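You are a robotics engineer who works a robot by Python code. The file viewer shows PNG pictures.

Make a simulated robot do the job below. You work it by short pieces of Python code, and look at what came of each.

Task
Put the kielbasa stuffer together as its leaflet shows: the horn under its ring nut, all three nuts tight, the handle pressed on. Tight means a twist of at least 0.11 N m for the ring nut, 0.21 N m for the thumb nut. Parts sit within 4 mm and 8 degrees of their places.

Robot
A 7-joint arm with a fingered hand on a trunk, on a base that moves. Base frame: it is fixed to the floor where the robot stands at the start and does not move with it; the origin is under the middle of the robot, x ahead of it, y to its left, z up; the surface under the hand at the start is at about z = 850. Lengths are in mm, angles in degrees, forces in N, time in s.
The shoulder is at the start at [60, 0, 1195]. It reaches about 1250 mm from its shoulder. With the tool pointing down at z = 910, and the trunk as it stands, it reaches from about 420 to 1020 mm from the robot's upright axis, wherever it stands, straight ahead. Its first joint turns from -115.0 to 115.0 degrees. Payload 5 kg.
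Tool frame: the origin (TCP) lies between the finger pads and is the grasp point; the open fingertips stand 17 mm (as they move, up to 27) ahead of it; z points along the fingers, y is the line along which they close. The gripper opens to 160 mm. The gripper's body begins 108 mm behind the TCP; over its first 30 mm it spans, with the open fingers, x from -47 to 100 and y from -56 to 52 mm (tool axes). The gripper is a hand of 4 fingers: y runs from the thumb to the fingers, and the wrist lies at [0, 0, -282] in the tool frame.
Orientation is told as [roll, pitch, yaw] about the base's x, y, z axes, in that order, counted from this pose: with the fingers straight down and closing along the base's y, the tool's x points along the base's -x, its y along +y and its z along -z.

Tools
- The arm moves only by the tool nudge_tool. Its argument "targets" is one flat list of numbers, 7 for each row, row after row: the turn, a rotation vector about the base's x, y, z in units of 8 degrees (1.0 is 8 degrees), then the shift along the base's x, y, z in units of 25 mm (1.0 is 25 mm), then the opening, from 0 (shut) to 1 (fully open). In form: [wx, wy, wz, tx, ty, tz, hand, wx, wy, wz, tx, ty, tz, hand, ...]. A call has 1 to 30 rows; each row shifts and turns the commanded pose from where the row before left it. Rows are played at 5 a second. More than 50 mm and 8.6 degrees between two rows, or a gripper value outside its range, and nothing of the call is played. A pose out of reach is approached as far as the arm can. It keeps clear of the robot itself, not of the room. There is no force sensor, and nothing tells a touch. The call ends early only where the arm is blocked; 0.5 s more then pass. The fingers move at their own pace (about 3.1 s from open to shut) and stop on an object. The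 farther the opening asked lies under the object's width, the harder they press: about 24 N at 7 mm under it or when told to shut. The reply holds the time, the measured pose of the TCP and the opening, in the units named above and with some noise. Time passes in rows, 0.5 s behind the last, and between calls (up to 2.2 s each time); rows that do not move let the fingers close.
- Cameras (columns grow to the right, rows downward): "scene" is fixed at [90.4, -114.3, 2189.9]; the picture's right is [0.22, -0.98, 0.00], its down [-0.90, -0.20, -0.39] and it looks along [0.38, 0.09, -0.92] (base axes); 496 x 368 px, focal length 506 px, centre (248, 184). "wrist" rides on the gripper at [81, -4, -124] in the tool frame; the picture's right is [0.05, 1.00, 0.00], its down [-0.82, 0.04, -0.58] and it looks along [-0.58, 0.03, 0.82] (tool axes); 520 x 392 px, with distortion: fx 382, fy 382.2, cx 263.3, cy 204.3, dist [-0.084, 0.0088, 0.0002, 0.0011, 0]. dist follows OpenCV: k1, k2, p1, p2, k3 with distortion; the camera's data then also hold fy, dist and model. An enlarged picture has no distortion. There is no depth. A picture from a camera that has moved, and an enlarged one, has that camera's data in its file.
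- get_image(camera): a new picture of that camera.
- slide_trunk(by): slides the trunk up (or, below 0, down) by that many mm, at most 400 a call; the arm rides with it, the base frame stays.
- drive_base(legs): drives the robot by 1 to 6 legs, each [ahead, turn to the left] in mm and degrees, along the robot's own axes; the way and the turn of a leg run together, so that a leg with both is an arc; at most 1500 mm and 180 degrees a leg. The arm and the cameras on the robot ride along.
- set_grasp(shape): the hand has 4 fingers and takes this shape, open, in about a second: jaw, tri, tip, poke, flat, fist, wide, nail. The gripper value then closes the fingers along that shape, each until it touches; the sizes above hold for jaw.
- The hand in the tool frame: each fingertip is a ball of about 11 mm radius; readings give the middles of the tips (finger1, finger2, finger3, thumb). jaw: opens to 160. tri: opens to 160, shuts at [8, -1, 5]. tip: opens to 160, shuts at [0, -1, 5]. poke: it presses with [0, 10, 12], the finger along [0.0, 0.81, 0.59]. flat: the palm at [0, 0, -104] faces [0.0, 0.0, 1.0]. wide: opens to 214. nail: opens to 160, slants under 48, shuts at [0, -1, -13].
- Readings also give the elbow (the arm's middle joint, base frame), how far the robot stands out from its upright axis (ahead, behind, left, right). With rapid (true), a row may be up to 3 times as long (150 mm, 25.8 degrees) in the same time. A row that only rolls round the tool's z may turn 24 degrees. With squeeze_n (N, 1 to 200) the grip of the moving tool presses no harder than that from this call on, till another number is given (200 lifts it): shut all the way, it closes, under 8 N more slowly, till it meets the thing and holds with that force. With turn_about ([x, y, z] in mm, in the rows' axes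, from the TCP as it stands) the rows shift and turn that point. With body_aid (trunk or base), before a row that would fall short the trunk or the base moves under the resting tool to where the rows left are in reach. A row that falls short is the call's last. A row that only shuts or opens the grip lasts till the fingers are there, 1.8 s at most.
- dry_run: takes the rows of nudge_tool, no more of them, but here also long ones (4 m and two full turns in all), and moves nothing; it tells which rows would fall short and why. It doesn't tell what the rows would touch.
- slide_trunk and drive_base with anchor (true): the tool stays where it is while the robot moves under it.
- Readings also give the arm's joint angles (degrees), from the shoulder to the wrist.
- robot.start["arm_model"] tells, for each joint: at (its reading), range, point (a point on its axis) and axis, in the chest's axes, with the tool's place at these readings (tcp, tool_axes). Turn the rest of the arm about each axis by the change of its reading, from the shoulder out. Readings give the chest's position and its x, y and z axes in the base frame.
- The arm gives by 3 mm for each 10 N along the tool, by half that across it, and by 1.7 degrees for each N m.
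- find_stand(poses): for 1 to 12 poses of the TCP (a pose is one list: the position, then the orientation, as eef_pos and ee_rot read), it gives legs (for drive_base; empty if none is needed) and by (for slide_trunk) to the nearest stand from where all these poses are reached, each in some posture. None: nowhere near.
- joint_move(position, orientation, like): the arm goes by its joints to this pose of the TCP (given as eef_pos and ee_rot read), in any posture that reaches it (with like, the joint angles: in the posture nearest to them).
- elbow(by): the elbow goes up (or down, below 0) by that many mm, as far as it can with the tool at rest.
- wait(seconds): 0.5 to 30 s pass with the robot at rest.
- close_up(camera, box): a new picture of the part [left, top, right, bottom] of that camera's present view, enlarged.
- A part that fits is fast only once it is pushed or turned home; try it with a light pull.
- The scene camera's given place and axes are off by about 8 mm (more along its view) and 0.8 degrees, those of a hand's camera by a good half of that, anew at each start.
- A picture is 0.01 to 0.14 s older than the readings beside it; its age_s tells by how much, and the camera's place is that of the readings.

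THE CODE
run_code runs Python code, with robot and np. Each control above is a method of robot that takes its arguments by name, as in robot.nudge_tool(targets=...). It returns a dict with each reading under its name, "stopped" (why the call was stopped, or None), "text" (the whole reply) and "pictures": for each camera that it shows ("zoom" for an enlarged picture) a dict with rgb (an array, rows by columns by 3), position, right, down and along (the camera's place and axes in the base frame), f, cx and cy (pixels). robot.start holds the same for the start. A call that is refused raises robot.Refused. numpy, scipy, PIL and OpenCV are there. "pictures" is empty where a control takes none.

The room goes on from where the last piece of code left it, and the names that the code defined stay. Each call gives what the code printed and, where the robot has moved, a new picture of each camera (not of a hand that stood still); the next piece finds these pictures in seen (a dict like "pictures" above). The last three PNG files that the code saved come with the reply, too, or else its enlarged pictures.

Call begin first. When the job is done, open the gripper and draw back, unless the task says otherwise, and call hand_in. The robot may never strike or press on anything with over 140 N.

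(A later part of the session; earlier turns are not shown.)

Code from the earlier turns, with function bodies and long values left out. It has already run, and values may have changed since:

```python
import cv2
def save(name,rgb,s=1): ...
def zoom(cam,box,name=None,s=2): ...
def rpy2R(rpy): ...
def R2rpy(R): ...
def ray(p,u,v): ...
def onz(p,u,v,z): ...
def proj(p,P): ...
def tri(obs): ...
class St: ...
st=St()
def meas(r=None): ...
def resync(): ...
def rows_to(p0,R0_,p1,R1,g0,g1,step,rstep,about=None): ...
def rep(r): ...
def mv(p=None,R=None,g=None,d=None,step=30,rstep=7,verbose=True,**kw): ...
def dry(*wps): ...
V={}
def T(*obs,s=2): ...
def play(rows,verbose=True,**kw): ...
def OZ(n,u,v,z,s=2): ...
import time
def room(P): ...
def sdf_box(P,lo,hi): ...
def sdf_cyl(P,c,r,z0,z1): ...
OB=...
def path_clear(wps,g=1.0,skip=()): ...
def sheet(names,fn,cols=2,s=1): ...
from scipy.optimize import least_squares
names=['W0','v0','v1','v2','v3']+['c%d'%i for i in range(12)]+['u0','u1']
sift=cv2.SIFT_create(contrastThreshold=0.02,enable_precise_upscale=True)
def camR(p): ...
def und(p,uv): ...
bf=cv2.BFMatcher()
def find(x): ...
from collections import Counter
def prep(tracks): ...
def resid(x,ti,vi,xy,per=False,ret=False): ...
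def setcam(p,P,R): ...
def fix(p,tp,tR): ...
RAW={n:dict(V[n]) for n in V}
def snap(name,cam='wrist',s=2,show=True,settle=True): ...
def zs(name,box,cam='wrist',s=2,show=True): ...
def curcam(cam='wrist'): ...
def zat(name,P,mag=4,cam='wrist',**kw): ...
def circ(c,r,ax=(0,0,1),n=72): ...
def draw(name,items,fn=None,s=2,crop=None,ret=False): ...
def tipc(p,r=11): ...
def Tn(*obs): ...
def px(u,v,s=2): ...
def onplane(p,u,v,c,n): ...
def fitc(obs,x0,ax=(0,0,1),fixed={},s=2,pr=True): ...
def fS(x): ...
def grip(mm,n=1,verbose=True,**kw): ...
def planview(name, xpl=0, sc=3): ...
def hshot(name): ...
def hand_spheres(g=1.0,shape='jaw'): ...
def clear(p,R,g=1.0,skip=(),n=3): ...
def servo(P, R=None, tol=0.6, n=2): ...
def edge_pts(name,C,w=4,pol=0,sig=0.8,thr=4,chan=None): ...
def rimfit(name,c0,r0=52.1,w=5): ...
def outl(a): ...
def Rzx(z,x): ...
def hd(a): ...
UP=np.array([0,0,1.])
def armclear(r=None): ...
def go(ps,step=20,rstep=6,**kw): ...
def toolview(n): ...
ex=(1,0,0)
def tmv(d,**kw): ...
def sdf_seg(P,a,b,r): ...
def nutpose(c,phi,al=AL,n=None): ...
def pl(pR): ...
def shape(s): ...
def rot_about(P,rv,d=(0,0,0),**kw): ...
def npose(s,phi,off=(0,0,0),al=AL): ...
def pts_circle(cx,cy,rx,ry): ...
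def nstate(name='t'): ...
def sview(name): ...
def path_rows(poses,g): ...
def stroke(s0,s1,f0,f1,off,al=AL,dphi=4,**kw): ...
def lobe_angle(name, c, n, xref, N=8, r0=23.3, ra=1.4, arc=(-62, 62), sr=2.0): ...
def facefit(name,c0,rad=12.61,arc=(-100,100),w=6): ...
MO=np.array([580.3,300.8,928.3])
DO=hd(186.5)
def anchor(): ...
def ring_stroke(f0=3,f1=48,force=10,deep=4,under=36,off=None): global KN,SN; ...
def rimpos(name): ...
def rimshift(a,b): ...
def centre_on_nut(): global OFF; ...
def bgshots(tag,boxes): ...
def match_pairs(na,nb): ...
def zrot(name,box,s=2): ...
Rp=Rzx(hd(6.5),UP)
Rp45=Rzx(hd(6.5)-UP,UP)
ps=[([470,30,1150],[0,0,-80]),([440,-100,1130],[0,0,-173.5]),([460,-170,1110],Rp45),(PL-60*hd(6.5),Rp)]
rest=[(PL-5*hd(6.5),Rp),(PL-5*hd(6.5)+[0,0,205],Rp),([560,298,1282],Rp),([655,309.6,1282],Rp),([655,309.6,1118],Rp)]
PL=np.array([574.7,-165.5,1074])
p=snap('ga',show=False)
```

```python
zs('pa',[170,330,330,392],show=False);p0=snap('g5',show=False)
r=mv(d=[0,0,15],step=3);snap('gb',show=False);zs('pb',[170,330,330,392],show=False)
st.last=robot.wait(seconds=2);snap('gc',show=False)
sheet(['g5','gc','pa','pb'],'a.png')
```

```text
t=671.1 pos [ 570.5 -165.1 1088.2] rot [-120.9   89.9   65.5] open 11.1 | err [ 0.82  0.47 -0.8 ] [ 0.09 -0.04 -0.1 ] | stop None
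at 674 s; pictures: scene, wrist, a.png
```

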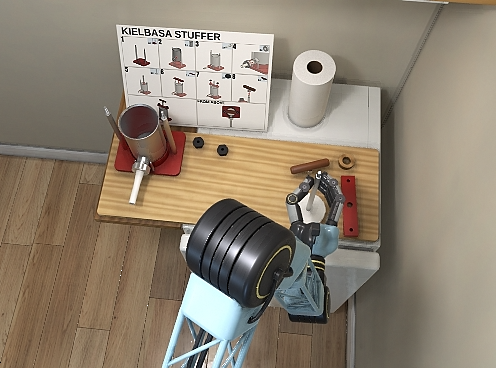

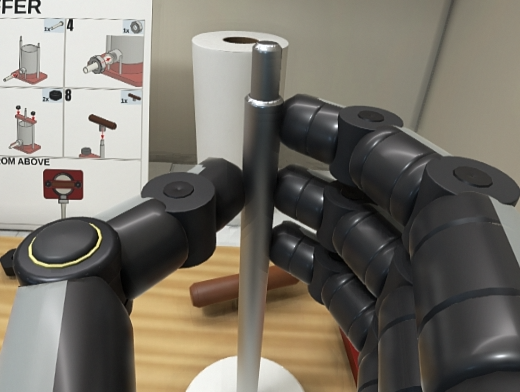

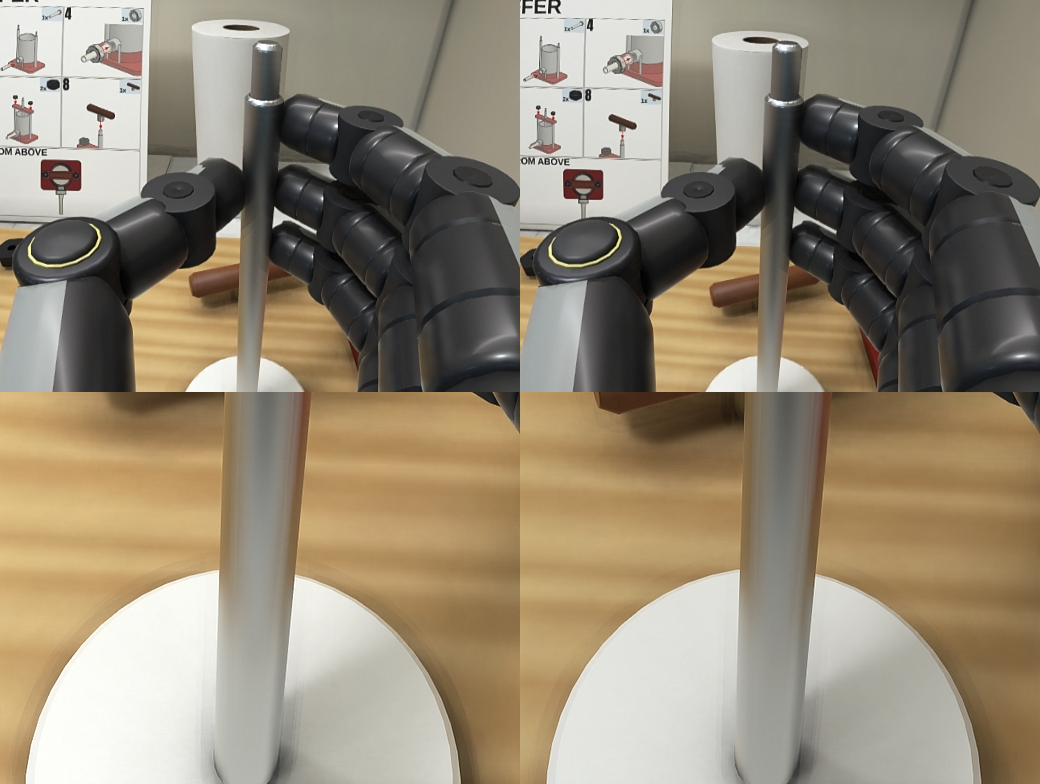

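```python
n=toolview('pb')
C0=circ([-188.3,0.3,5.3],47.2,ex,120);pts=edge_pts(n,C0,8,pol=-1,thr=8)
pts=[q for q in pts if abs(q[0]-255)>60]
dc=fitc([(n,pts)],[-188.3,0.3,5.3,47.2],ax=ex,fixed={0:-188.3},s=1);print(len(pts))
print('from pick',p0['tR'].T@(np.array([574.8,-165.5,886.3])-p0['tp']))
del OB['plunger']
ps=[([570,-165,1200],Rp),([550,100,1279],Rp),([550,297.6,1279],Rp)]
r=dry(*ps,([655.5,309.6,1279],Rp),([655.5,309.6,1114],Rp))
if 'every row' in r['text']: go(ps,step=12)
snap('t');zat('s',[620,305,1060],3.5,'scene')
```

```text
[-188.3     1.25    2.36   47.06] rms 0.05
28
from pick [-188.11    0.27    4.91]
would fall short: row 2, 3, 4, 5 (row 2: joint 5 at its end (1 is at the shoulder); short by 126.0 mm and 0.0 degrees; another posture of the arm reaches the last pose; with body_aid the robot looks for a place from which the rows are in reach)
fingertips at the last pose, as now bent (base frame): [[662.0, 295.0, 1144.0], [663.0, 295.0, 1114.0], [663.0, 296.0, 1084.0], [657.0, 326.0, 1114.0]]
at 675 s; pictures: scene, wrist, t.png, s.png
```

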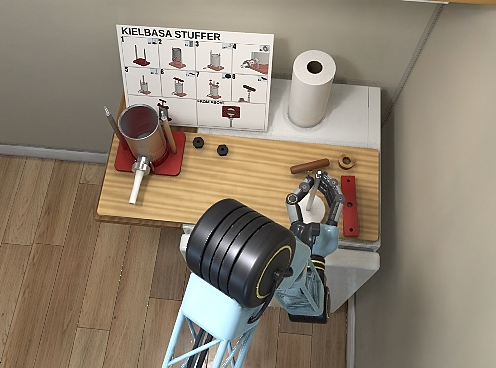

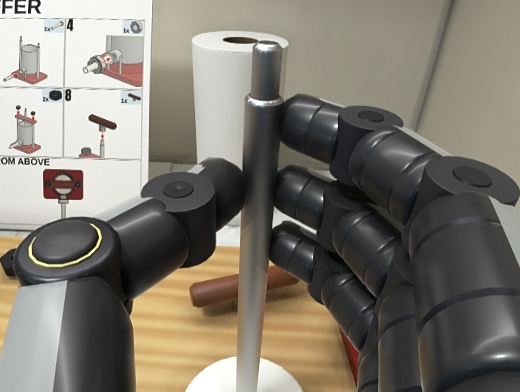

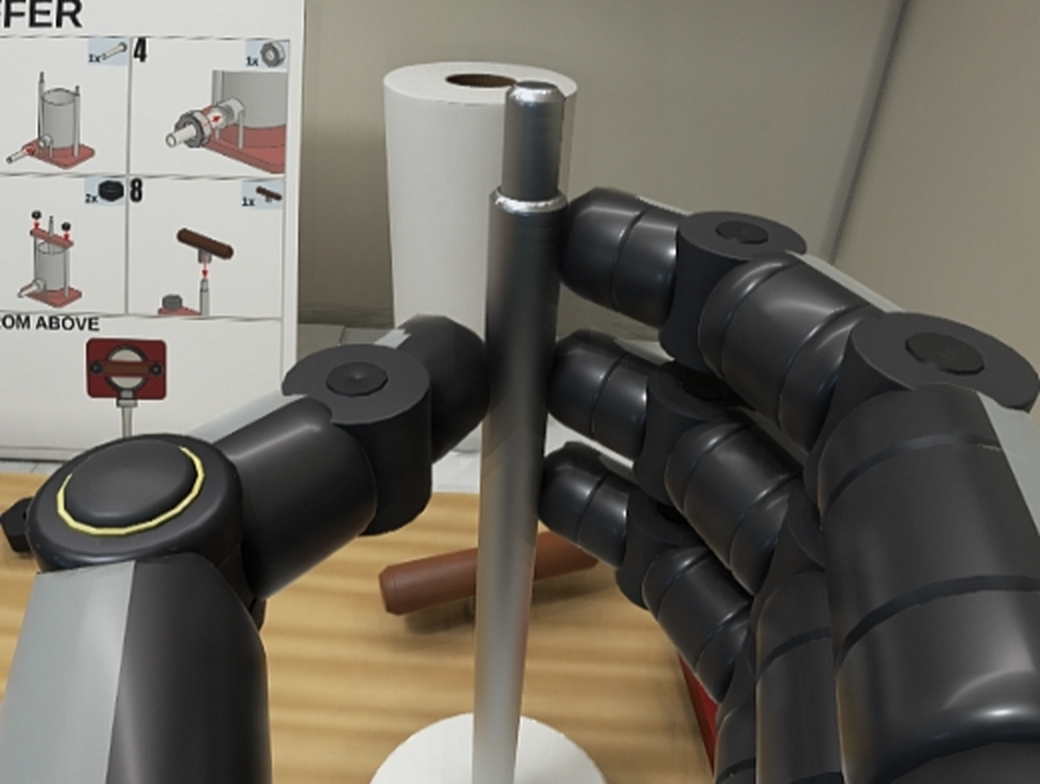

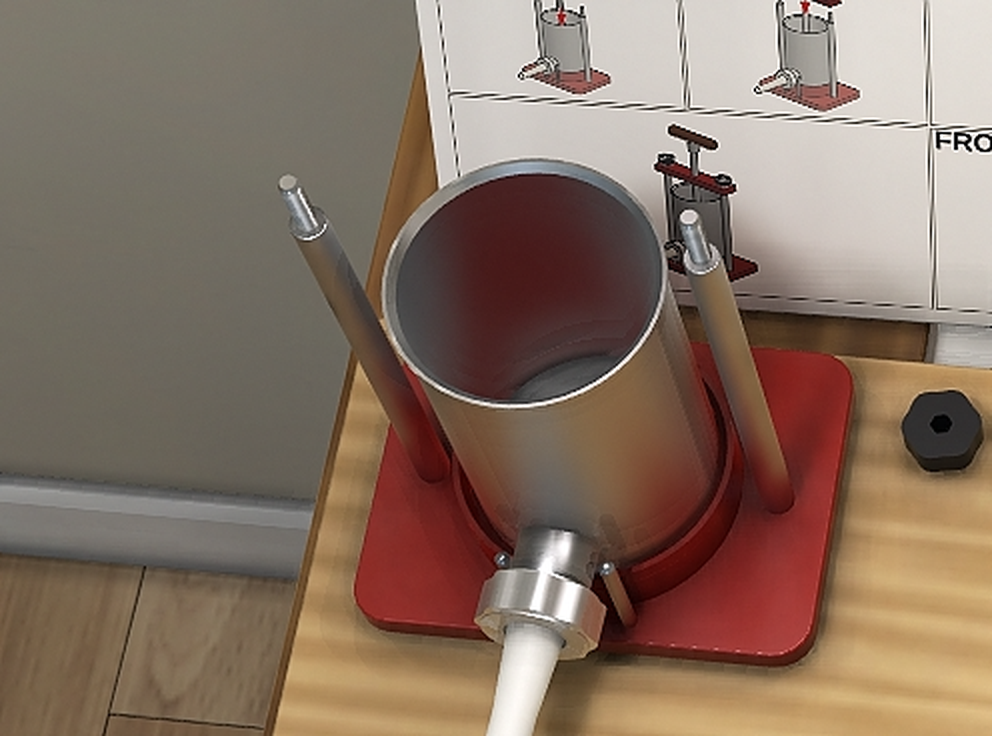

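```python
r=mv(d=[0,0,-14.5],step=2.5)
grip(50,2)
OB['plunger']=lambda P:sdf_cyl(P,(574.7,-165.5),8,850,1135)
r=mv(d=-hd(6.5)*70,step=10)
ps=[([470,-60,1180],Rzx(hd(6.5)-0.7*UP,UP))]
path_clear(ps,g=50/160);dry(*ps);go(ps)
print(st.last['text'])
```

```text
t=676.0 pos [ 571.1 -166.6 1075.2] rot [-150.9   89.8   35.8] open 10.9 | err [ 1.42 -1.03  0.7 ] [ 0.12 -0.16  0.2 ] | stop None
open 50.6 [[30.0, 36.0, 6.5], [0.4, 35.7, 6.6], [-30.2, 35.6, 6.2], [0.4, -38.1, 4.4]]
t=679.7 pos [ 500.1 -171.5 1075.5] rot [-137.1   89.8   49.2] open 50.7 | err [-0.03  1.99  1.  ] [ 0.15 -0.13 -0.2 ] | stop None
[ 470.  -60. 1180.] [(50, 'plunger', 16), (163, 'bar', 7), (167, 'board', 7)]
every row is in reach
fingertips at the last pose, as now bent (base frame): [[496.0, -93.0, 1202.0], [479.0, -94.0, 1177.0], [462.0, -97.0, 1152.0], [469.0, -22.0, 1178.0]]
t=681.7 pos [ 470.2  -58.8 1181. ] rot [  -0.3   54.8 -174. ] open 50.7 | err [0.2 1.2 1. ] [ 0.15  0.23 -0.25] | stop None
    elbow [-52.0, -10.0, 1690.7] [-8.9, 1.9, -22.5, 142.7, 135.1, 24.2, -59.0] [(340, 'plunger'), (358, 'rwall'), (458, 'fridge')]
clock: 681.7
eef_pos: [470.2, -58.8, 1181.0]
ee_rot: [-0.3, 54.8, -174.0]
opening: 50.7
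shape: jaw
fingertips: [[30.0, 36.0, 6.5], [0.4, 35.7, 6.6], [-30.2, 35.6, 6.2], [0.4, -38.1, 4.4]]
joint angles: [-8.9, 1.9, -22.5, 142.7, 135.1, 24.2, -59.0]
elbow: [-52.0, -10.0, 1690.7]
joints allow a turn about the tool's z of: [230.0, -110.0]
trunk travel left (down, up): [-551.0, 439.0]
robot x, y, heading: [-168.8, 1.0, -0.6]
stands out: [685.0, 310.0, 350.0, 350.0]
chest position: [-169.0, 0.1, 1196.9]
chest axes: [[1.0, -0.0049, -0.0003], [0.0049, 1.0, -0.0001], [0.0003, 0.0001, 1.0]]
at 682 s; pictures: scene, wrist
```

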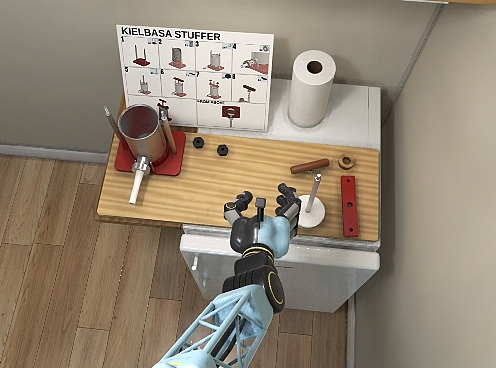

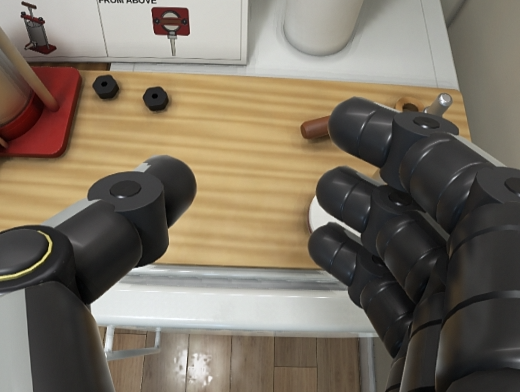

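```python
ps=[([490,40,1270],Rzx(hd(6.5)-0.7*UP,UP))]
path_clear(ps,g=50/160);r=dry(*ps);go(ps)
j=np.array(st.last['joint angles']);like=j.copy();like[4]-=180;like[5]*=-1;like[6]+=180;print(like)
if abs(j[5])<30:
    r=robot.joint_move(position=[float(x) for x in st.p],orientation=[float(x) for x in R2rpy(st.R)],like=[float(x) for x in like]);st.last=r;rep(r);print(r['joint angles'])
```

```text
[ 490.   40. 1270.] [(107, 'plunger', 11), (271, 'postR', 21), (278, 'board', 6)]
every row is in reach
fingertips at the last pose, as now bent (base frame): [[516.0, 7.0, 1292.0], [499.0, 6.0, 1267.0], [482.0, 3.0, 1243.0], [489.0, 79.0, 1268.0]]
t=683.5 pos [ 489.8   41.3 1271. ] rot [  -0.3   54.7 -174. ] open 50.7 | err [-0.2  1.3  1. ] [ 0.14  0.32 -0.25] | stop None
    elbow [-121.5, -7.4, 1697.7] [-10.9, -6.1, -7.8, 136.0, 152.7, 5.2, -65.3] [(409, 'plunger'), (415, 'shelf'), (450, 'rwall')]
[-10.9  -6.1  -7.8 136.  -27.3  -5.2 114.7]
t=690.6 pos [ 489.4   39.8 1269.7] rot [  -0.1   54.9 -173.8] open 50.8 | err [-0.6 -0.2 -0.3] [ 0.05  0.11 -0.22] | stop None
[-13.7, -6.1, -10.7, 136.2, -24.6, -5.6, 111.6]
at 691 s; pictures: scene, wrist
```

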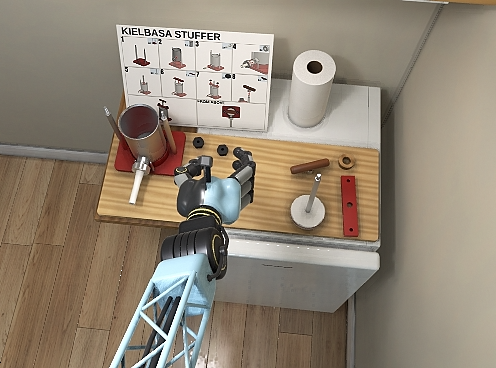

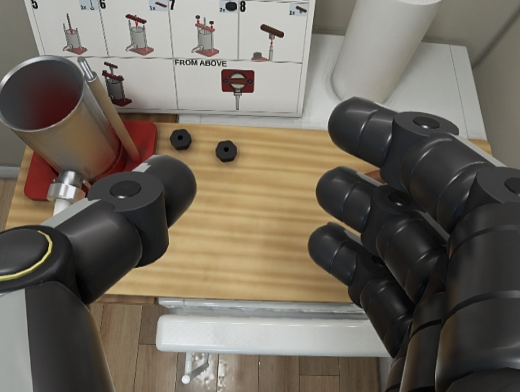

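```python
anchor()
ps=[([510,-20,1230],Rzx(hd(6.5)-0.2*UP,UP)),([495,-170,1160],Rp),(PL-65*hd(6.5),Rp)]
rest=[(PL-5*hd(6.5),Rp),([570,-165,1200],Rp),([560,100,1279],Rp),([550,297.6,1279],Rp),([655.5,309.6,1279],Rp),([655.5,309.6,1114],Rp)]
path_clear(ps,g=50/160);r=dry(*ps,*rest)
if 'every row' in r['text']: go(ps,step=15)
print(anchor());p=snap('t',show=False)
C0=circ([574.8,-165.5,886.3],47.2,n=90);pts=edge_pts('t',C0,5,pol=-1,thr=8);pts=[q for q in pts if q[1]<355 and abs(q[0]-250)>16]
pc=fitc([('t',pts)],[574.8,-165.5,886.3,47.1],fixed={2:886.3},s=1)
draw('t',[circ(pc[:3],47.1),circ([*pc[:2],1132.5],4),circ([*pc[:2],1113],6.5)])
```

```text
[ 510.  -20. 1230.] [(118, 'plunger', 7), (271, 'postR', 21), (281, 'shelf', 16)]
[ 495. -170. 1160.] [(50, 'plunger', 6), (228, 'rwall', 8), (245, 'bar', 7)]
[ 510.12 -172.86 1074.  ] [(50, 'plunger', 6), (160, 'bar', 7), (165, 'fridge', 3)]
would fall short: row 2 (row 2: joint 4 at its end (1 is at the shoulder); short by 146.0 mm and 10.0 degrees; another posture of the arm reaches the last pose; with body_aid the robot looks for a place from which the rows are in reach)
fingertips at the last pose, as now bent (base frame): [[666.0, 274.0, 1145.0], [666.0, 275.0, 1115.0], [666.0, 274.0, 1085.0], [656.0, 348.0, 1114.0]]
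[-0.4   0.11 -0.31]
[ 576.21 -165.84  886.3    43.91] rms 3.19
at 691 s; pictures: scene, wrist, t.png
```

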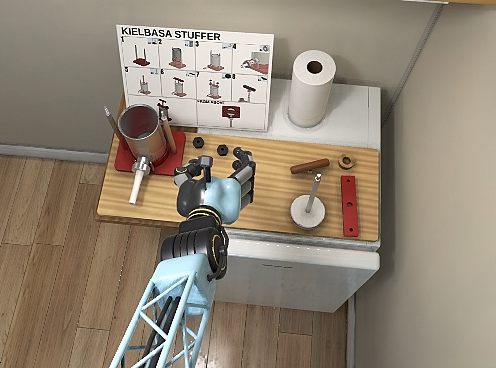

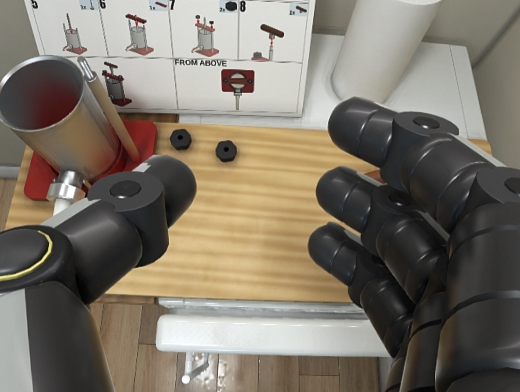

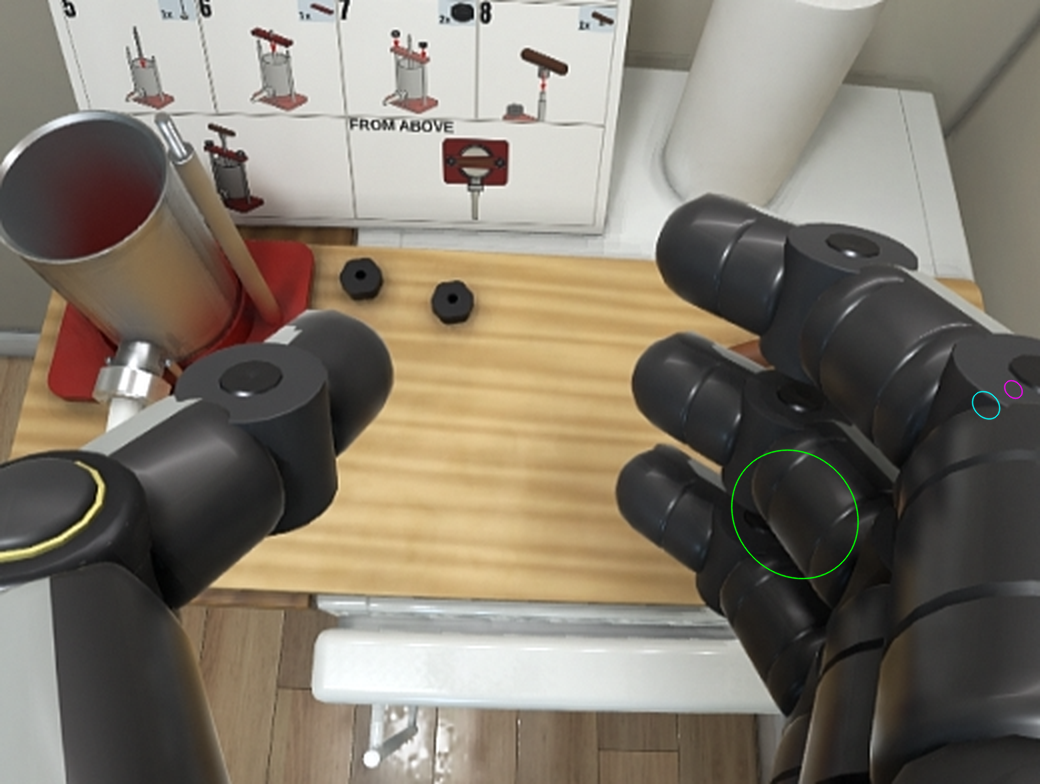

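```python
ps=[([500,-60,1240],Rzx(hd(6.5)-0.7*UP,UP)),([500,-172,1130],Rzx(hd(6.5)-0.35*UP,UP)),(PL-60*hd(6.5),Rp)]
rest=[(PL-5*hd(6.5),Rp),([570,-165,1200],Rp),([590,60,1279],Rp),([560,298.7,1279],Rp),([655.5,309.6,1279],Rp),([655.5,309.6,1114],Rp)]
path_clear(ps,g=50/160);r=dry(*ps,*rest)
if 'every row' in r['text'] and go(ps,step=15):
    print(anchor());p=snap('t',show=False)
    C0=circ([574.8,-165.5,886.3],47.2,n=90);pts=edge_pts('t',C0,5,pol=-1,thr=8);pts=[q for q in pts if q[1]<355 and abs(q[0]-250)>16]
    pc=fitc([('t',pts)],[574.8,-165.5,886.3,47.1],fixed={2:886.3},s=1)
    draw('t',[circ(pc[:3],47.1),circ([*pc[:2],1132.5],4),circ([*pc[:2],1113],6.5)])
    dry(*rest)
```

```text
[ 500.  -60. 1240.] [(115, 'plunger', 6), (271, 'postR', 21), (281, 'shelf', 16)]
[ 500. -172. 1130.] [(51, 'plunger', 11), (220, 'bar', 6), (223, 'board', 6)]
[ 515.09 -172.29 1074.  ] [(46, 'plunger', 16), (159, 'bar', 7), (165, 'board', 7)]
every row is in reach
fingertips at the last pose, as now bent (base frame): [[666.0, 274.0, 1145.0], [666.0, 275.0, 1115.0], [666.0, 274.0, 1085.0], [656.0, 348.0, 1115.0]]
t=693.2 pos [ 501.   -59.8 1239.9] rot [  -0.1   54.9 -173.7] open 50.8 | err [ 1.   0.2 -0.1] [ 0.05  0.11 -0.12] | stop None
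    elbow [-76.3, -13.5, 1697.0] [-16.5, -1.2, -28.6, 135.7, -62.8, -17.0, 140.2] [(351, 'plunger'), (354, 'rwall'), (420, 'shelf')]
t=695.8 pos [ 500.4 -170.6 1130.4] rot [  -0.1   71.1 -173.7] open 50.8 | err [0.4 1.4 0.4] [ 0.08 -0.38 -0.11] | stop None
    elbow [129.1, -19.2, 1636.7] [-0.6, 24.4, -34.0, 141.3, -44.2, -65.9, 113.5] [(244, 'rwall'), (289, 'plunger'), (349, 'fridge')]
t=697.1 pos [ 516.9 -173.  1073.8] rot [113.   89.7 -60.5] open 50.8 | err [ 1.81 -0.71 -0.2 ] [-0.26 -0.15 -0.  ] | stop None
    elbow [273.0, -69.4, 1512.9] [6.9, 46.2, -24.8, 138.7, -30.2, -101.1, 103.8] [(218, 'fridge'), (239, 'rwall'), (264, 'plunger')]
[ 1.23 -0.77 -0.48]
[ 572.23 -165.78  886.3    47.06] rms 0.16
every row is in reach
fingertips at the last pose, as now bent (base frame): [[666.0, 275.0, 1145.0], [666.0, 276.0, 1115.0], [666.0, 275.0, 1085.0], [656.0, 348.0, 1115.0]]
at 698 s; pictures: scene, wrist, t.png
```

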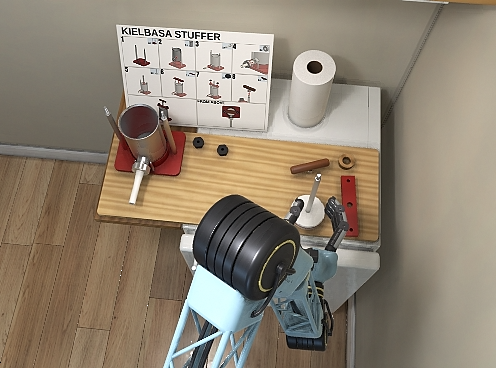

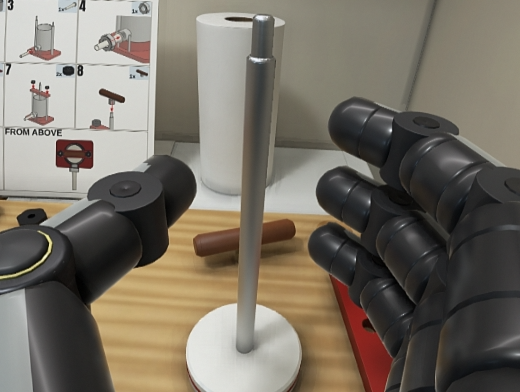

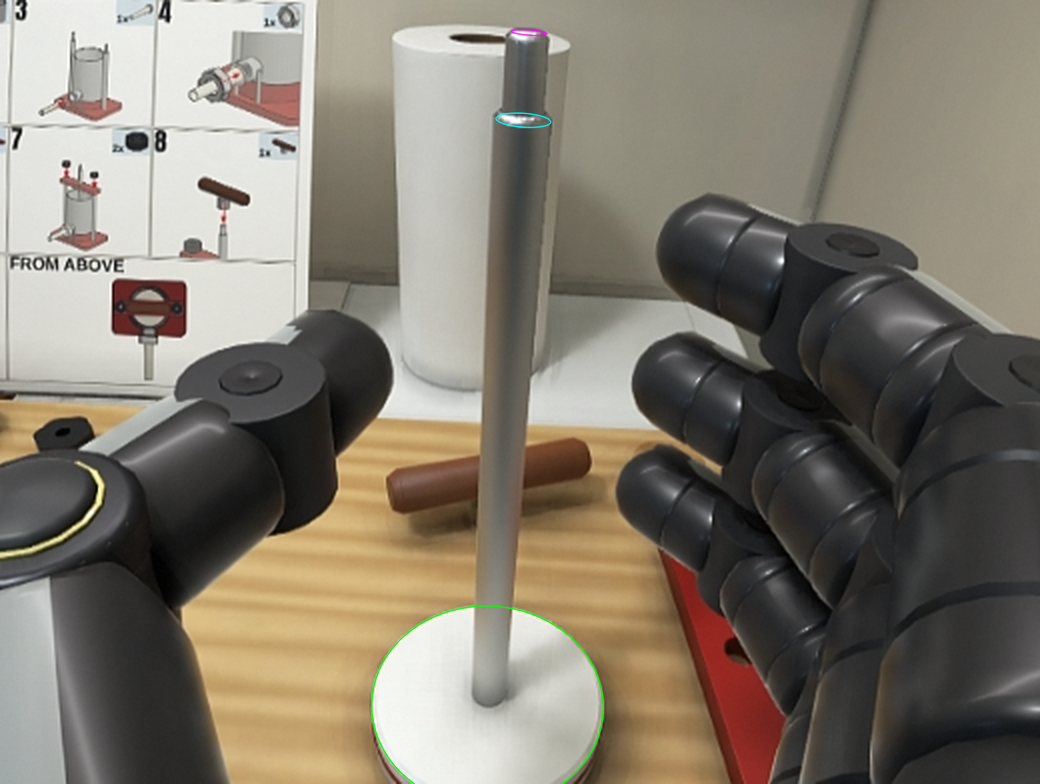

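```python
V['h1']=V['t'];V['h0']=V['gc']
PL=np.array([573.5,-165.7,1074])
r=mv(PL-5*hd(6.5)-0.4*Rp[:,1],Rp,step=6)
for w in (20,13,5): grip(w,2,squeeze_n=24)
zs('pa',[170,330,330,392],show=False);p0=snap('g5',show=False)
r=mv(d=[0,0,15],step=3);zs('pb',[170,330,330,392],show=False)
d=np.abs(V['pa']['rgb'][200:].astype(int)-V['pb']['rgb'][200:]).mean();print('diff',d)
del OB['plunger']
for i,w in enumerate(rest[1:4]):
    if not go([w],step=12): break
    snap('h%d'%(i+2),show=False)
zs('pc',[170,330,330,392],show=False)
sheet(['pa','pb','pc','h4'],'a.png');zat('s',[610,305,1070],3.5,'scene')
```

```text
t=699.9 pos [ 571.9 -165.8 1074.5] rot [-110.7   89.7   75.7] open 50.8 | err [3.41 0.07 0.5 ] [ 0.29 -0.07 -0.1 ] | stop None
open 21.0 [[30.0, 21.2, 5.9], [0.0, 19.6, 6.1], [-29.9, 20.7, 5.7], [-0.1, -21.1, 3.3]]
open 13.0 [[30.3, 15.8, 5.8], [-0.3, 16.2, 6.5], [-29.2, 16.4, 6.4], [0.0, -17.3, 3.7]]
open 13.2 [[30.0, 14.7, 4.5], [-0.9, 14.8, 5.8], [-30.5, 15.4, 4.7], [-0.1, -14.9, 3.6]]
t=705.6 pos [ 570.3 -166.4 1088. ] rot [-110.1   89.8   76.2] open 12.7 | err [ 1.81 -0.53 -1.  ] [ 0.19 -0.05 -0.2 ] | stop None
diff 6.34862780448718
t=708.0 pos [ 571.9 -166.  1200.1] rot [-94.2  89.7  92.2] open 11.8 | err [ 1.9 -1.   0.1] [ 0.3   0.01 -0.1 ] | stop None
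    elbow [169.0, -29.6, 1613.2] [1.5, 29.4, -27.5, 135.3, -32.1, -81.6, 110.9] [(240, 'rwall'), (310, 'fridge'), (345, 'board')]
t=712.8 pos [ 592.9   62.  1279.3] rot [-108.2   89.7   78.2] open 11.5 | err [2.9 2.  0.3] [ 0.29 -0.06 -0.1 ] | stop None
    elbow [60.0, 42.6, 1666.7] [-19.5, 15.4, -16.4, 137.4, -3.4, -62.6, 96.2] [(377, 'fridge'), (385, 'postR'), (393, 'board')]
t=717.9 pos [ 562.9  300.2 1280. ] rot [-113.2   89.6   73.3] open 12.3 | err [2.9 1.5 1. ] [ 0.38 -0.11 -0.  ] | stop None
    elbow [47.1, 127.3, 1656.7] [-41.3, 19.2, -7.3, 130.3, 31.8, -62.2, 76.8] [(342, 'horn'), (343, 'barrel'), (362, 'postL')]
at 718 s; pictures: scene, wrist, a.png, s.png
```

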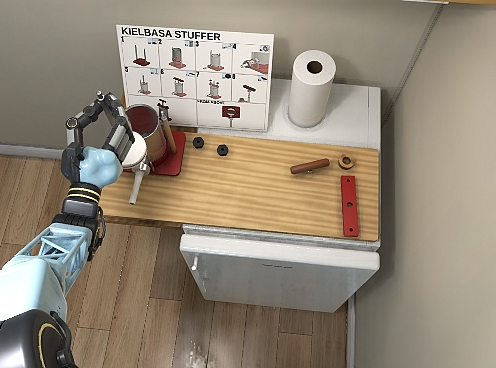

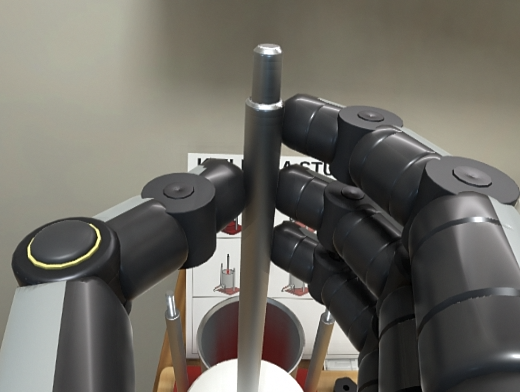

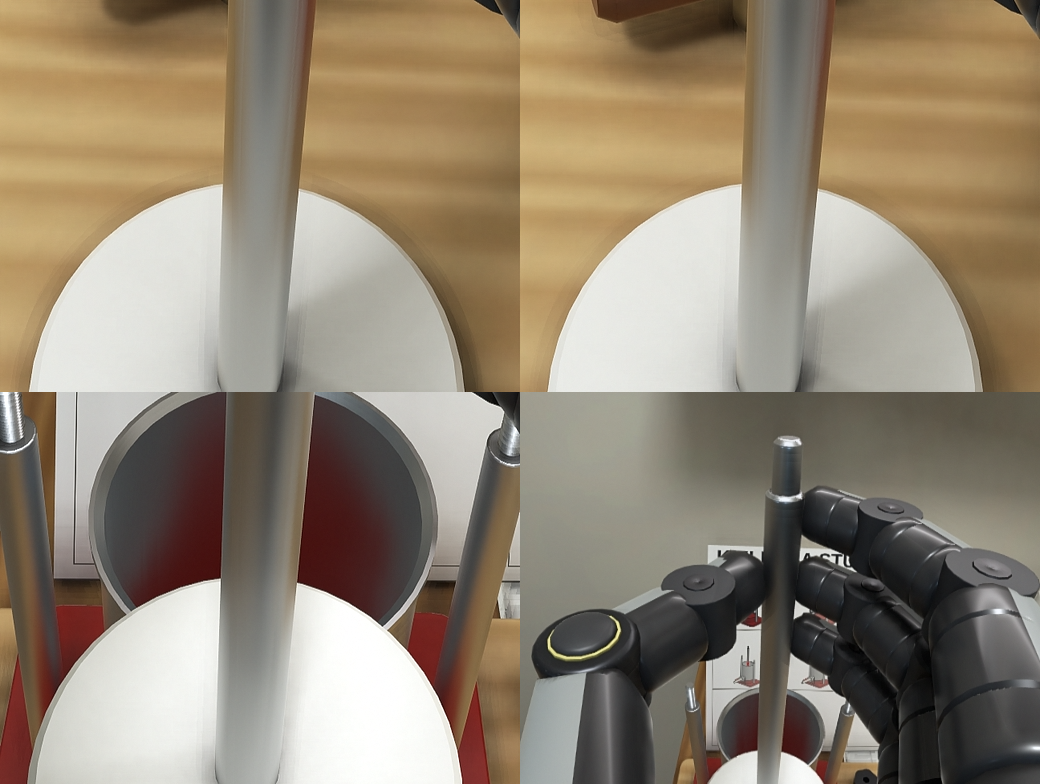

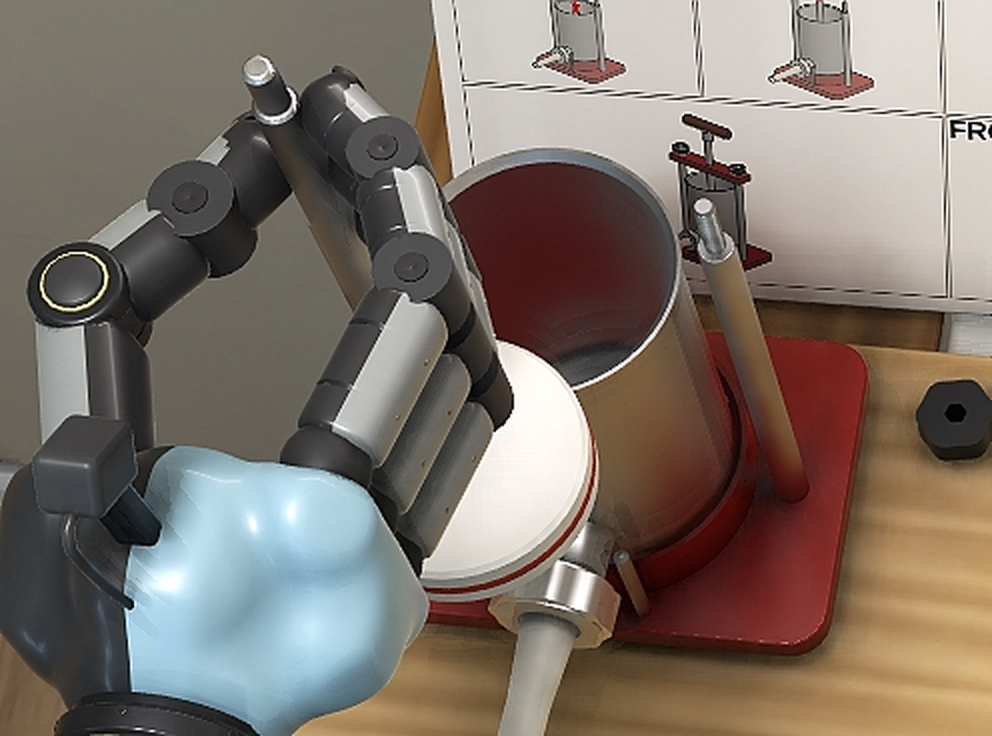

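```python
def discfit(name,x0=-189.3):
    n=toolview(name);C0=circ([x0,1,2],47.1,ex,160);pts=edge_pts(n,C0,9,pol=-1,thr=8)
    pts=[q for q in pts if abs(q[0]-255)>60]
    return fitc([(n,pts)],[x0,1,2,47.1],ax=ex,fixed={0:x0},s=1)
dc=discfit('pc')
p=V['pc'];rim=fitc([('pc',[(91,130),(438,130),(170,10),(375,20),(120,215),(405,222)])],[660,310,1052.5,52.1],fixed={2:1052.5},s=1)
D=p['tp']+p['tR']@dc[:3];print('disc top centre',D)
print('scene disc',fitc([('s',[(593,445),(560,380),(505,340),(570,530),(500,575),(440,588)])],[*D,47.1],fixed={2:D[2],3:47.1}))
print('scene rim',fitc([('s',[(545,148),(680,260),(640,180),(580,388),(650,345),(470,172)])],[660,310,1052.5,52.1],fixed={2:1052.5,3:52.1}))
r=mv(d=[rim[0]-D[0],rim[1]-D[1],0],step=8)
r=mv(d=[0,0,-10],step=3)
p=snap('t',show=False);zs('pd',[160,320,340,392]);dc=discfit('pd');D=p['tp']+p['tR']@dc[:3];print('disc top centre',D)
zat('s',[660,310,1062],5,'scene')
```

```text
[-189.3     1.53    0.44   47.12] rms 0.05
[ 656.04  306.82 1052.5    51.34] rms 0.35
disc top centre [ 562.7   300.35 1089.94]
[ 561.91  299.48 1089.94   47.1 ] rms 1.39
scene disc [ 561.91  299.48 1089.94   47.1 ]
[ 659.89  308.25 1052.5    52.1 ] rms 0.46
scene rim [ 659.89  308.25 1052.5    52.1 ]
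t=721.2 pos [ 656.   306.8 1280.3] rot [-115.5   89.8   70.9] open 12.2 | err [2.66 1.63 1.3 ] [ 0.19 -0.07 -0.1 ] | stop None
t=723.0 pos [ 655.7  307.3 1270.8] rot [-111.7   89.8   74.7] open 12.2 | err [2.36 2.13 1.8 ] [ 0.19 -0.05 -0.1 ] | stop None
[-189.3     2.17    0.99   46.41] rms 0.96
disc top centre [ 656.55  305.43 1080.25]
at 723 s; pictures: scene, wrist, pd.png, s.png
```

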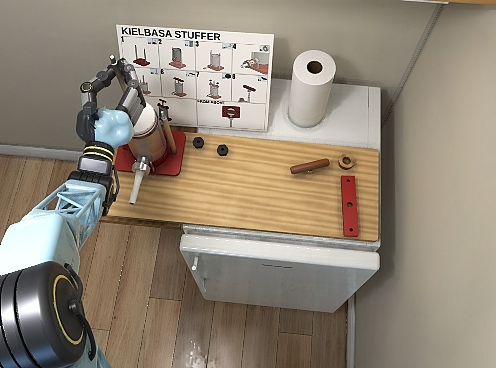

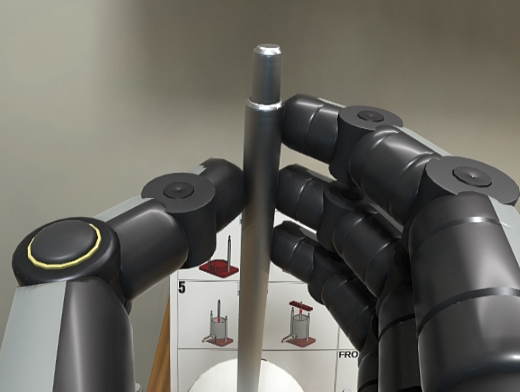

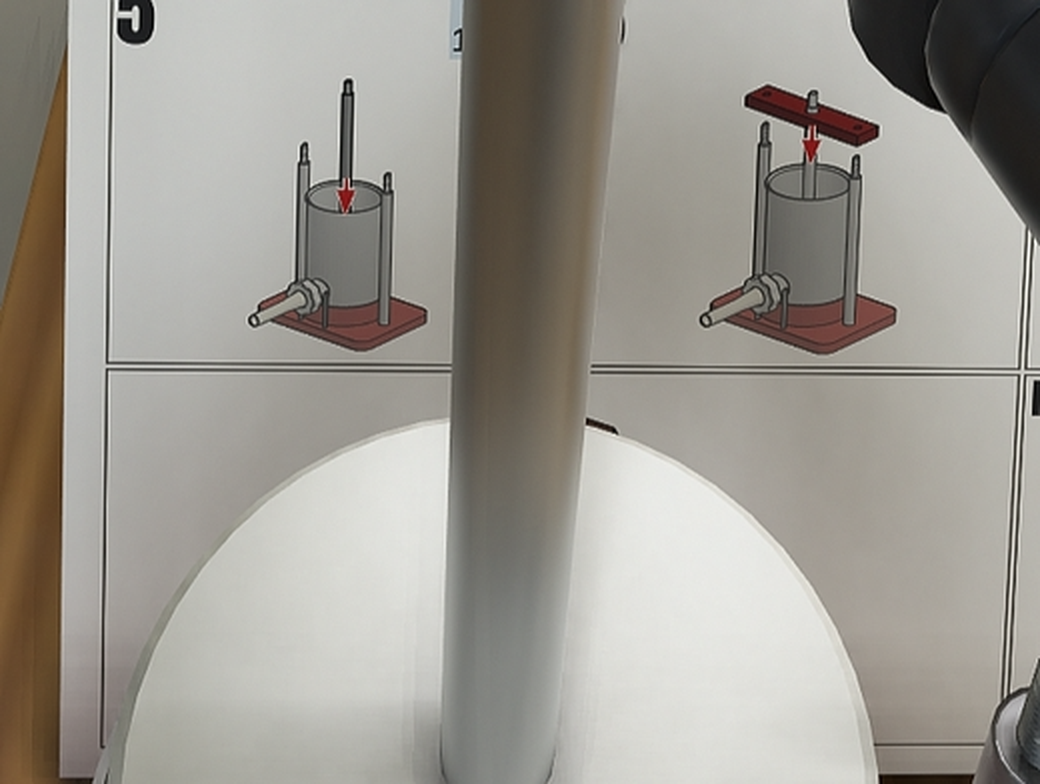

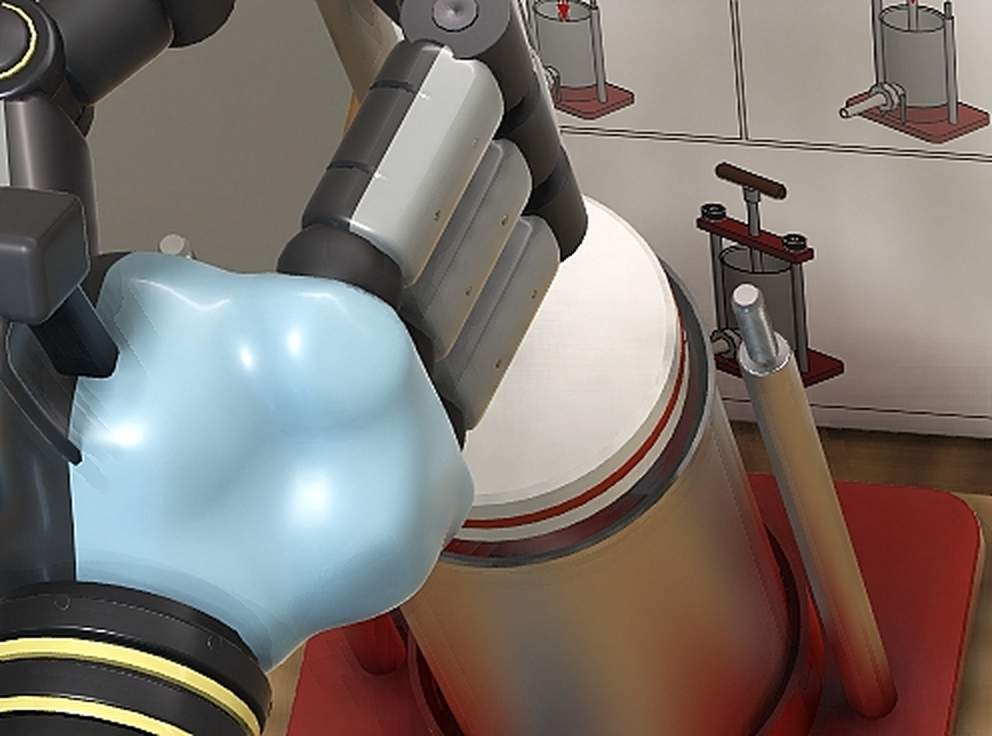

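```python
V['h5']=V['t']
names2=['W0','v0','v1','v2','v3']+['c%d'%i for i in range(12)]+['u0','u1','d1','e1','e2','e3','e4','f1','f2','f3','h0','h1','h2','h3','h4','h5','n1','n2','t1']
names2=[n for n in names2 if n in V]
PV={}
for n in names2:
    if n in RAW and 'tp' in RAW[n]: PV[n]=fix(RAW[n],RAW[n]['tp'],RAW[n]['tR'])
    else: PV[n]=V[n]
F2={}
for n in names2:
    g=cv2.cvtColor(PV[n]['rgb'].astype('uint8'),cv2.COLOR_RGB2GRAY)
    k,d=sift.detectAndCompute(g,None);F2[n]=(np.array([x.pt for x in k]),d,np.array([x.size for x in k]))
pairs=[]
for i,a in enumerate(names2):
    for b in names2[i+1:]:
        if np.linalg.norm(PV[a]['position']-PV[b]['position'])<50: continue
        m=[x for x,y in bf.knnMatch(F2[a][1],F2[b][1],k=2) if x.distance<0.75*y.distance and F2[a][2][x.queryIdx]<10]
        for x in m:
            X,e=tri([(PV[a],*F2[a][0][x.queryIdx]),(PV[b],*F2[b][0][x.trainIdx])])
            if max(e)<2.5 and 800<X[2]<1150 and 400<X[0]<1050 and np.linalg.norm(X-PV[a]['position'])>200 and np.linalg.norm(X-PV[b]['position'])>200: pairs.append(((a,x.queryIdx),(b,x.trainIdx)))
par={}
for a,b in pairs: par[find(a)]=find(b)
tr={}
for x in list(par): tr.setdefault(find(x),[]).append(x)
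tracks=[]
for t in tr.values():
    t=list({a:(a,i) for a,i in t}.values()) if len(set(a for a,_ in t))<len(t) else t
    ob=[(a,*F2[a][0][i]) for a,i in t]
    while len(ob)>=3:
        X,e=tri([(PV[a],u,v) for a,u,v in ob])
        if max(e)<3: break
        ob.pop(int(np.argmax(e)))
    if len(ob)>=3: tracks.append(ob)
print(len(tracks),Counter(a for t in tracks for a,_,_ in t))
Vsave=V;names_old=names
names=names2;CR=np.array([camR(PV[n]) for n in names]);CP=np.array([PV[n]['position'] for n in names])
D=prep(tracks)
def resid2(x,*a):
    r=resid(x,*a,True);r[-6*len(names):]*=np.tile([1/0.7,1/0.7,1/0.7,1/0.9,1/0.9,1/0.9],len(names));return r
t0=time.time()
s3=least_squares(resid2,np.zeros(6+6*len(names)),args=D,loss='soft_l1',f_scale=1.5,max_nfev=25)
e,X=resid(s3.x,*D,True,ret=True);print(s3.x[:6],np.median(np.abs(e)),np.sqrt(np.diag(np.linalg.inv(s3.jac.T@s3.jac)))[:6],time.time()-t0)
y3=s3.x[6:].reshape(-1,6)
for i,n in enumerate(names): print(n,y3[i])
```

```text
745 Counter({'c0': 257, 'c7': 246, 'e3': 170, 'v2': 169, 'e1': 169, 'c8': 168, 'c1': 161, 'v3': 147, 'u1': 134, 'h0': 131, 'u0': 128, 'e4': 127, 'v0': 126, 'c6': 126, 'h3': 117, 'c9': 116, 'h2': 114, 'c5': 111, 'h1': 109, 'c11': 91, 'c10': 86, 'W0': 76, 'c3': 75, 'c2': 68, 'e2': 67, 'v1': 58, 'c4': 46, 'f1': 39, 'f2': 32, 't1': 31, 'h5': 22, 'n2': 10, 'h4': 10, 'n1': 6, 'd1': 5, 'f3': 2})
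[ 0.01 -0.02  0.07  0.21 -0.22  0.3 ] 0.12771788671200374 [0.03 0.03 0.03 0.21 0.25 0.31] 6.311053037643433
W0 [-0.05  0.03  0.06  0.88 -0.17 -0.66]
v0 [-0.01 -0.06  0.06 -0.67  0.18  0.43]
v1 [-0.01 -0.05 -0.01  0.33 -0.33 -0.09]
v2 [-0.07 -0.01 -0.04  0.82  0.24  0.31]
v3 [0.02 0.01 0.05 0.16 0.14 0.39]
c0 [ 0.02  0.03 -0.03 -0.07 -0.05 -0.06]
c1 [-0.11 -0.    0.   -0.43 -0.09  0.06]
c2 [-0.02 -0.02 -0.03  0.47 -0.12 -0.09]
c3 [ 0.05 -0.02 -0.04 -0.08 -0.29  0.12]
c4 [ 0.03  0.03  0.05 -0.19  0.42 -0.21]
c5 [ 0.   -0.06  0.05  0.1  -0.05  0.28]
c6 [ 0.06  0.03 -0.    0.24 -0.06 -0.19]
c7 [-0.07 -0.06 -0.03  0.64 -0.29  0.66]
c8 [ 0.04  0.01 -0.01  0.06 -0.14 -0.22]
c9 [ 0.   -0.02 -0.07 -0.45 -0.06  0.05]
c10 [-0.02 -0.01  0.04  0.07  0.54 -0.05]
c11 [ 0.01 -0.03 -0.   -0.79 -0.33 -0.1 ]
u0 [ 0.02 -0.03  0.    0.17  0.04  0.12]
u1 [-0.02  0.03  0.02  0.11  0.19 -0.22]
d1 [ 0.02  0.    0.02 -0.18  0.33 -0.09]
e1 [-0.01  0.09  0.09  0.03  0.48  0.73]
e2 [-0.05  0.01 -0.03 -0.3   0.27 -0.32]
e3 [-0.06 -0.02  0.03 -0.4  -0.32  0.28]
e4 [ 0.02  0.04 -0.01  0.06  0.28 -0.44]
f1 [-0.02 -0.07 -0.01  0.04  0.46  0.62]
f2 [-0.02  0.03  0.    0.11 -0.1   0.02]
f3 [-0.02 -0.01  0.02  0.04 -0.23  0.13]
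h0 [ 0.08  0.   -0.05  0.03  0.09  0.24]
h1 [ 0.03  0.01 -0.11 -0.01  0.41 -0.27]
h2 [ 0.03  0.06 -0.04  0.22  0.05 -0.53]
h3 [ 0.01 -0.03  0.04 -0.45 -0.26  1.01]
h4 [ 0.02  0.01 -0.02 -0.11 -0.1   0.23]
h5 [-0.03  0.   -0.01 -0.05 -0.11  0.07]
n1 [-0.03  0.07 -0.03 -0.75 -0.68 -0.8 ]
n2 [ 0.    0.1  -0.01 -0.23 -0.04 -0.49]
t1 [ 0.06 -0.09  0.03  0.85 -0.17 -0.72]
at 723 s; pictures: none, as the robot has not moved
```

```python
p=V['h5'];D=p['tp']+p['tR']@[-189.3,1.53,0.44];print(D)
draw('s',[circ(D,47.1),circ([659.9,308.3,1052.5],52.1),circ(D-[0,0,21],47.1),circ([668.9,238.9,1081.8],7)],fn='a.png',s=4,crop=(800,300,1700,1250))
draw('pc',[circ([659.9,308.3,1052.5],52.1),circ([656,306.8,1052.5],51.3),circ([668.9,238.9,1081.8],7),circ([652.7,381.5,1081.8],7)],fn='b.png')
```

```text
[ 655.93  306.   1080.25]
at 723 s; pictures: a.png, b.png
```

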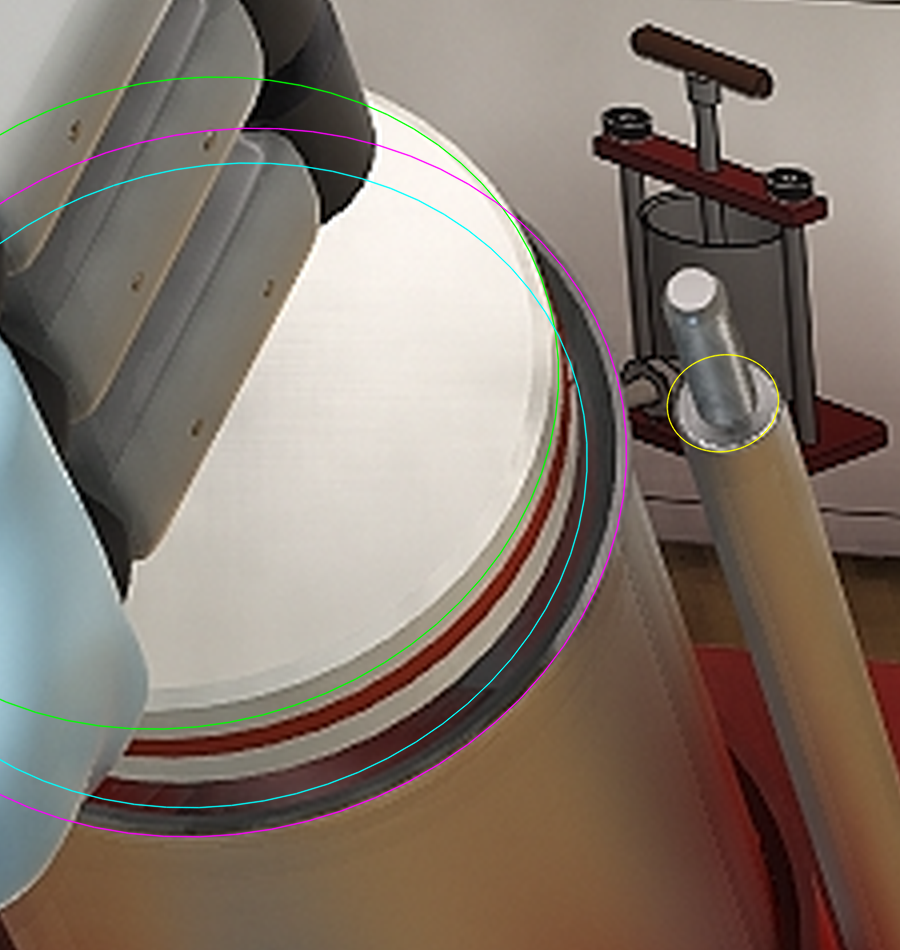

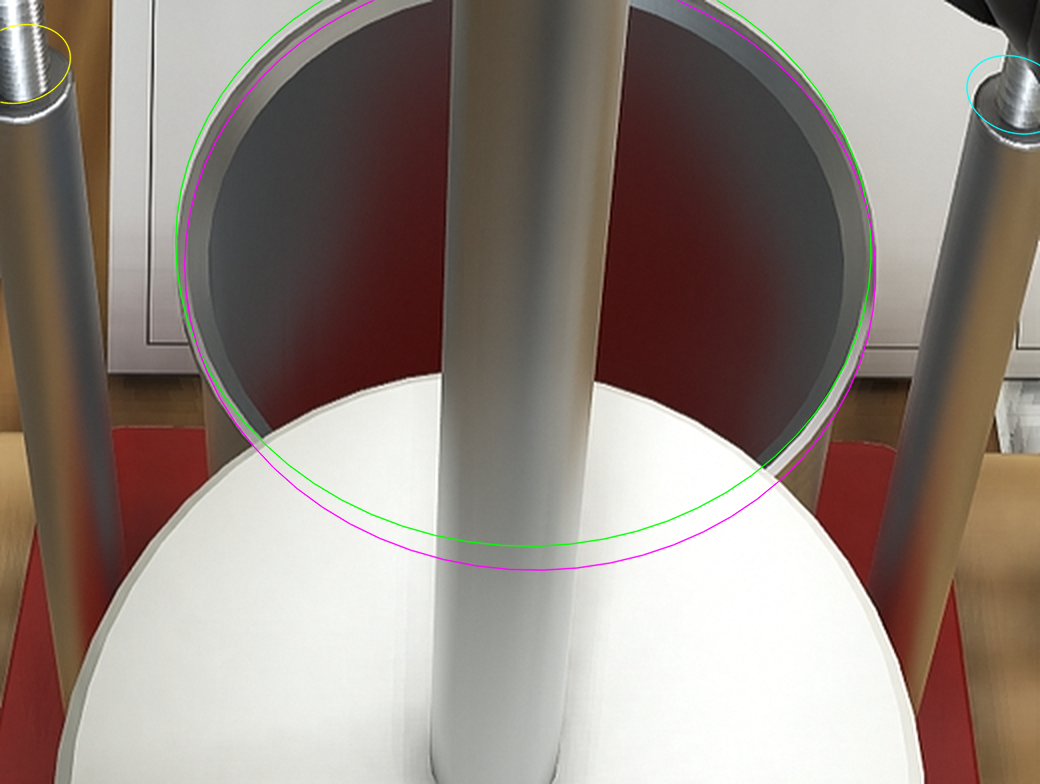

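```python
r=mv(d=[1.7,1.3,0])
ims=[];wn=[]
for i,dz in enumerate((-8,-6,-8,-15)):
    r=mv(d=[0,0,dz],step=2);snap('w%d'%i,show=False);ims.append(zat('s',[660,310,1062],5,'scene',show=False)['rgb'])
save('a.png',np.vstack([np.hstack(ims[:2]),np.hstack(ims[2:])]));sheet(['w0','w1','w2','w3'],'b.png')
```

```text
t=724.0 pos [ 656.5  307.9 1271.2] rot [-104.4   89.8   82.1] open 12.2 | err [1.46 1.43 2.2 ] [ 0.2  -0.03 -0.  ] | stop None
t=725.1 pos [ 657.2  307.5 1261.6] rot [-110.6   89.8   75.7] open 11.3 | err [2.16 1.03 0.6 ] [ 0.19 -0.05 -0.2 ] | stop None
t=726.6 pos [ 658.3  308.4 1256.8] rot [-105.6   89.8   80.8] open 12.3 | err [3.26 1.93 1.8 ] [ 0.2  -0.03 -0.1 ] | stop None
t=728.3 pos [ 658.4  307.9 1248.7] rot [-110.4   89.7   76. ] open 12.3 | err [3.36 1.43 1.7 ] [ 0.29 -0.07 -0.1 ] | stop None
t=730.8 pos [ 657.9  308.1 1233.5] rot [-119.    89.7   67.4] open 12.5 | err [2.86 1.63 1.5 ] [ 0.28 -0.12 -0.1 ] | stop None
at 731 s; pictures: scene, wrist, a.png, b.png
```

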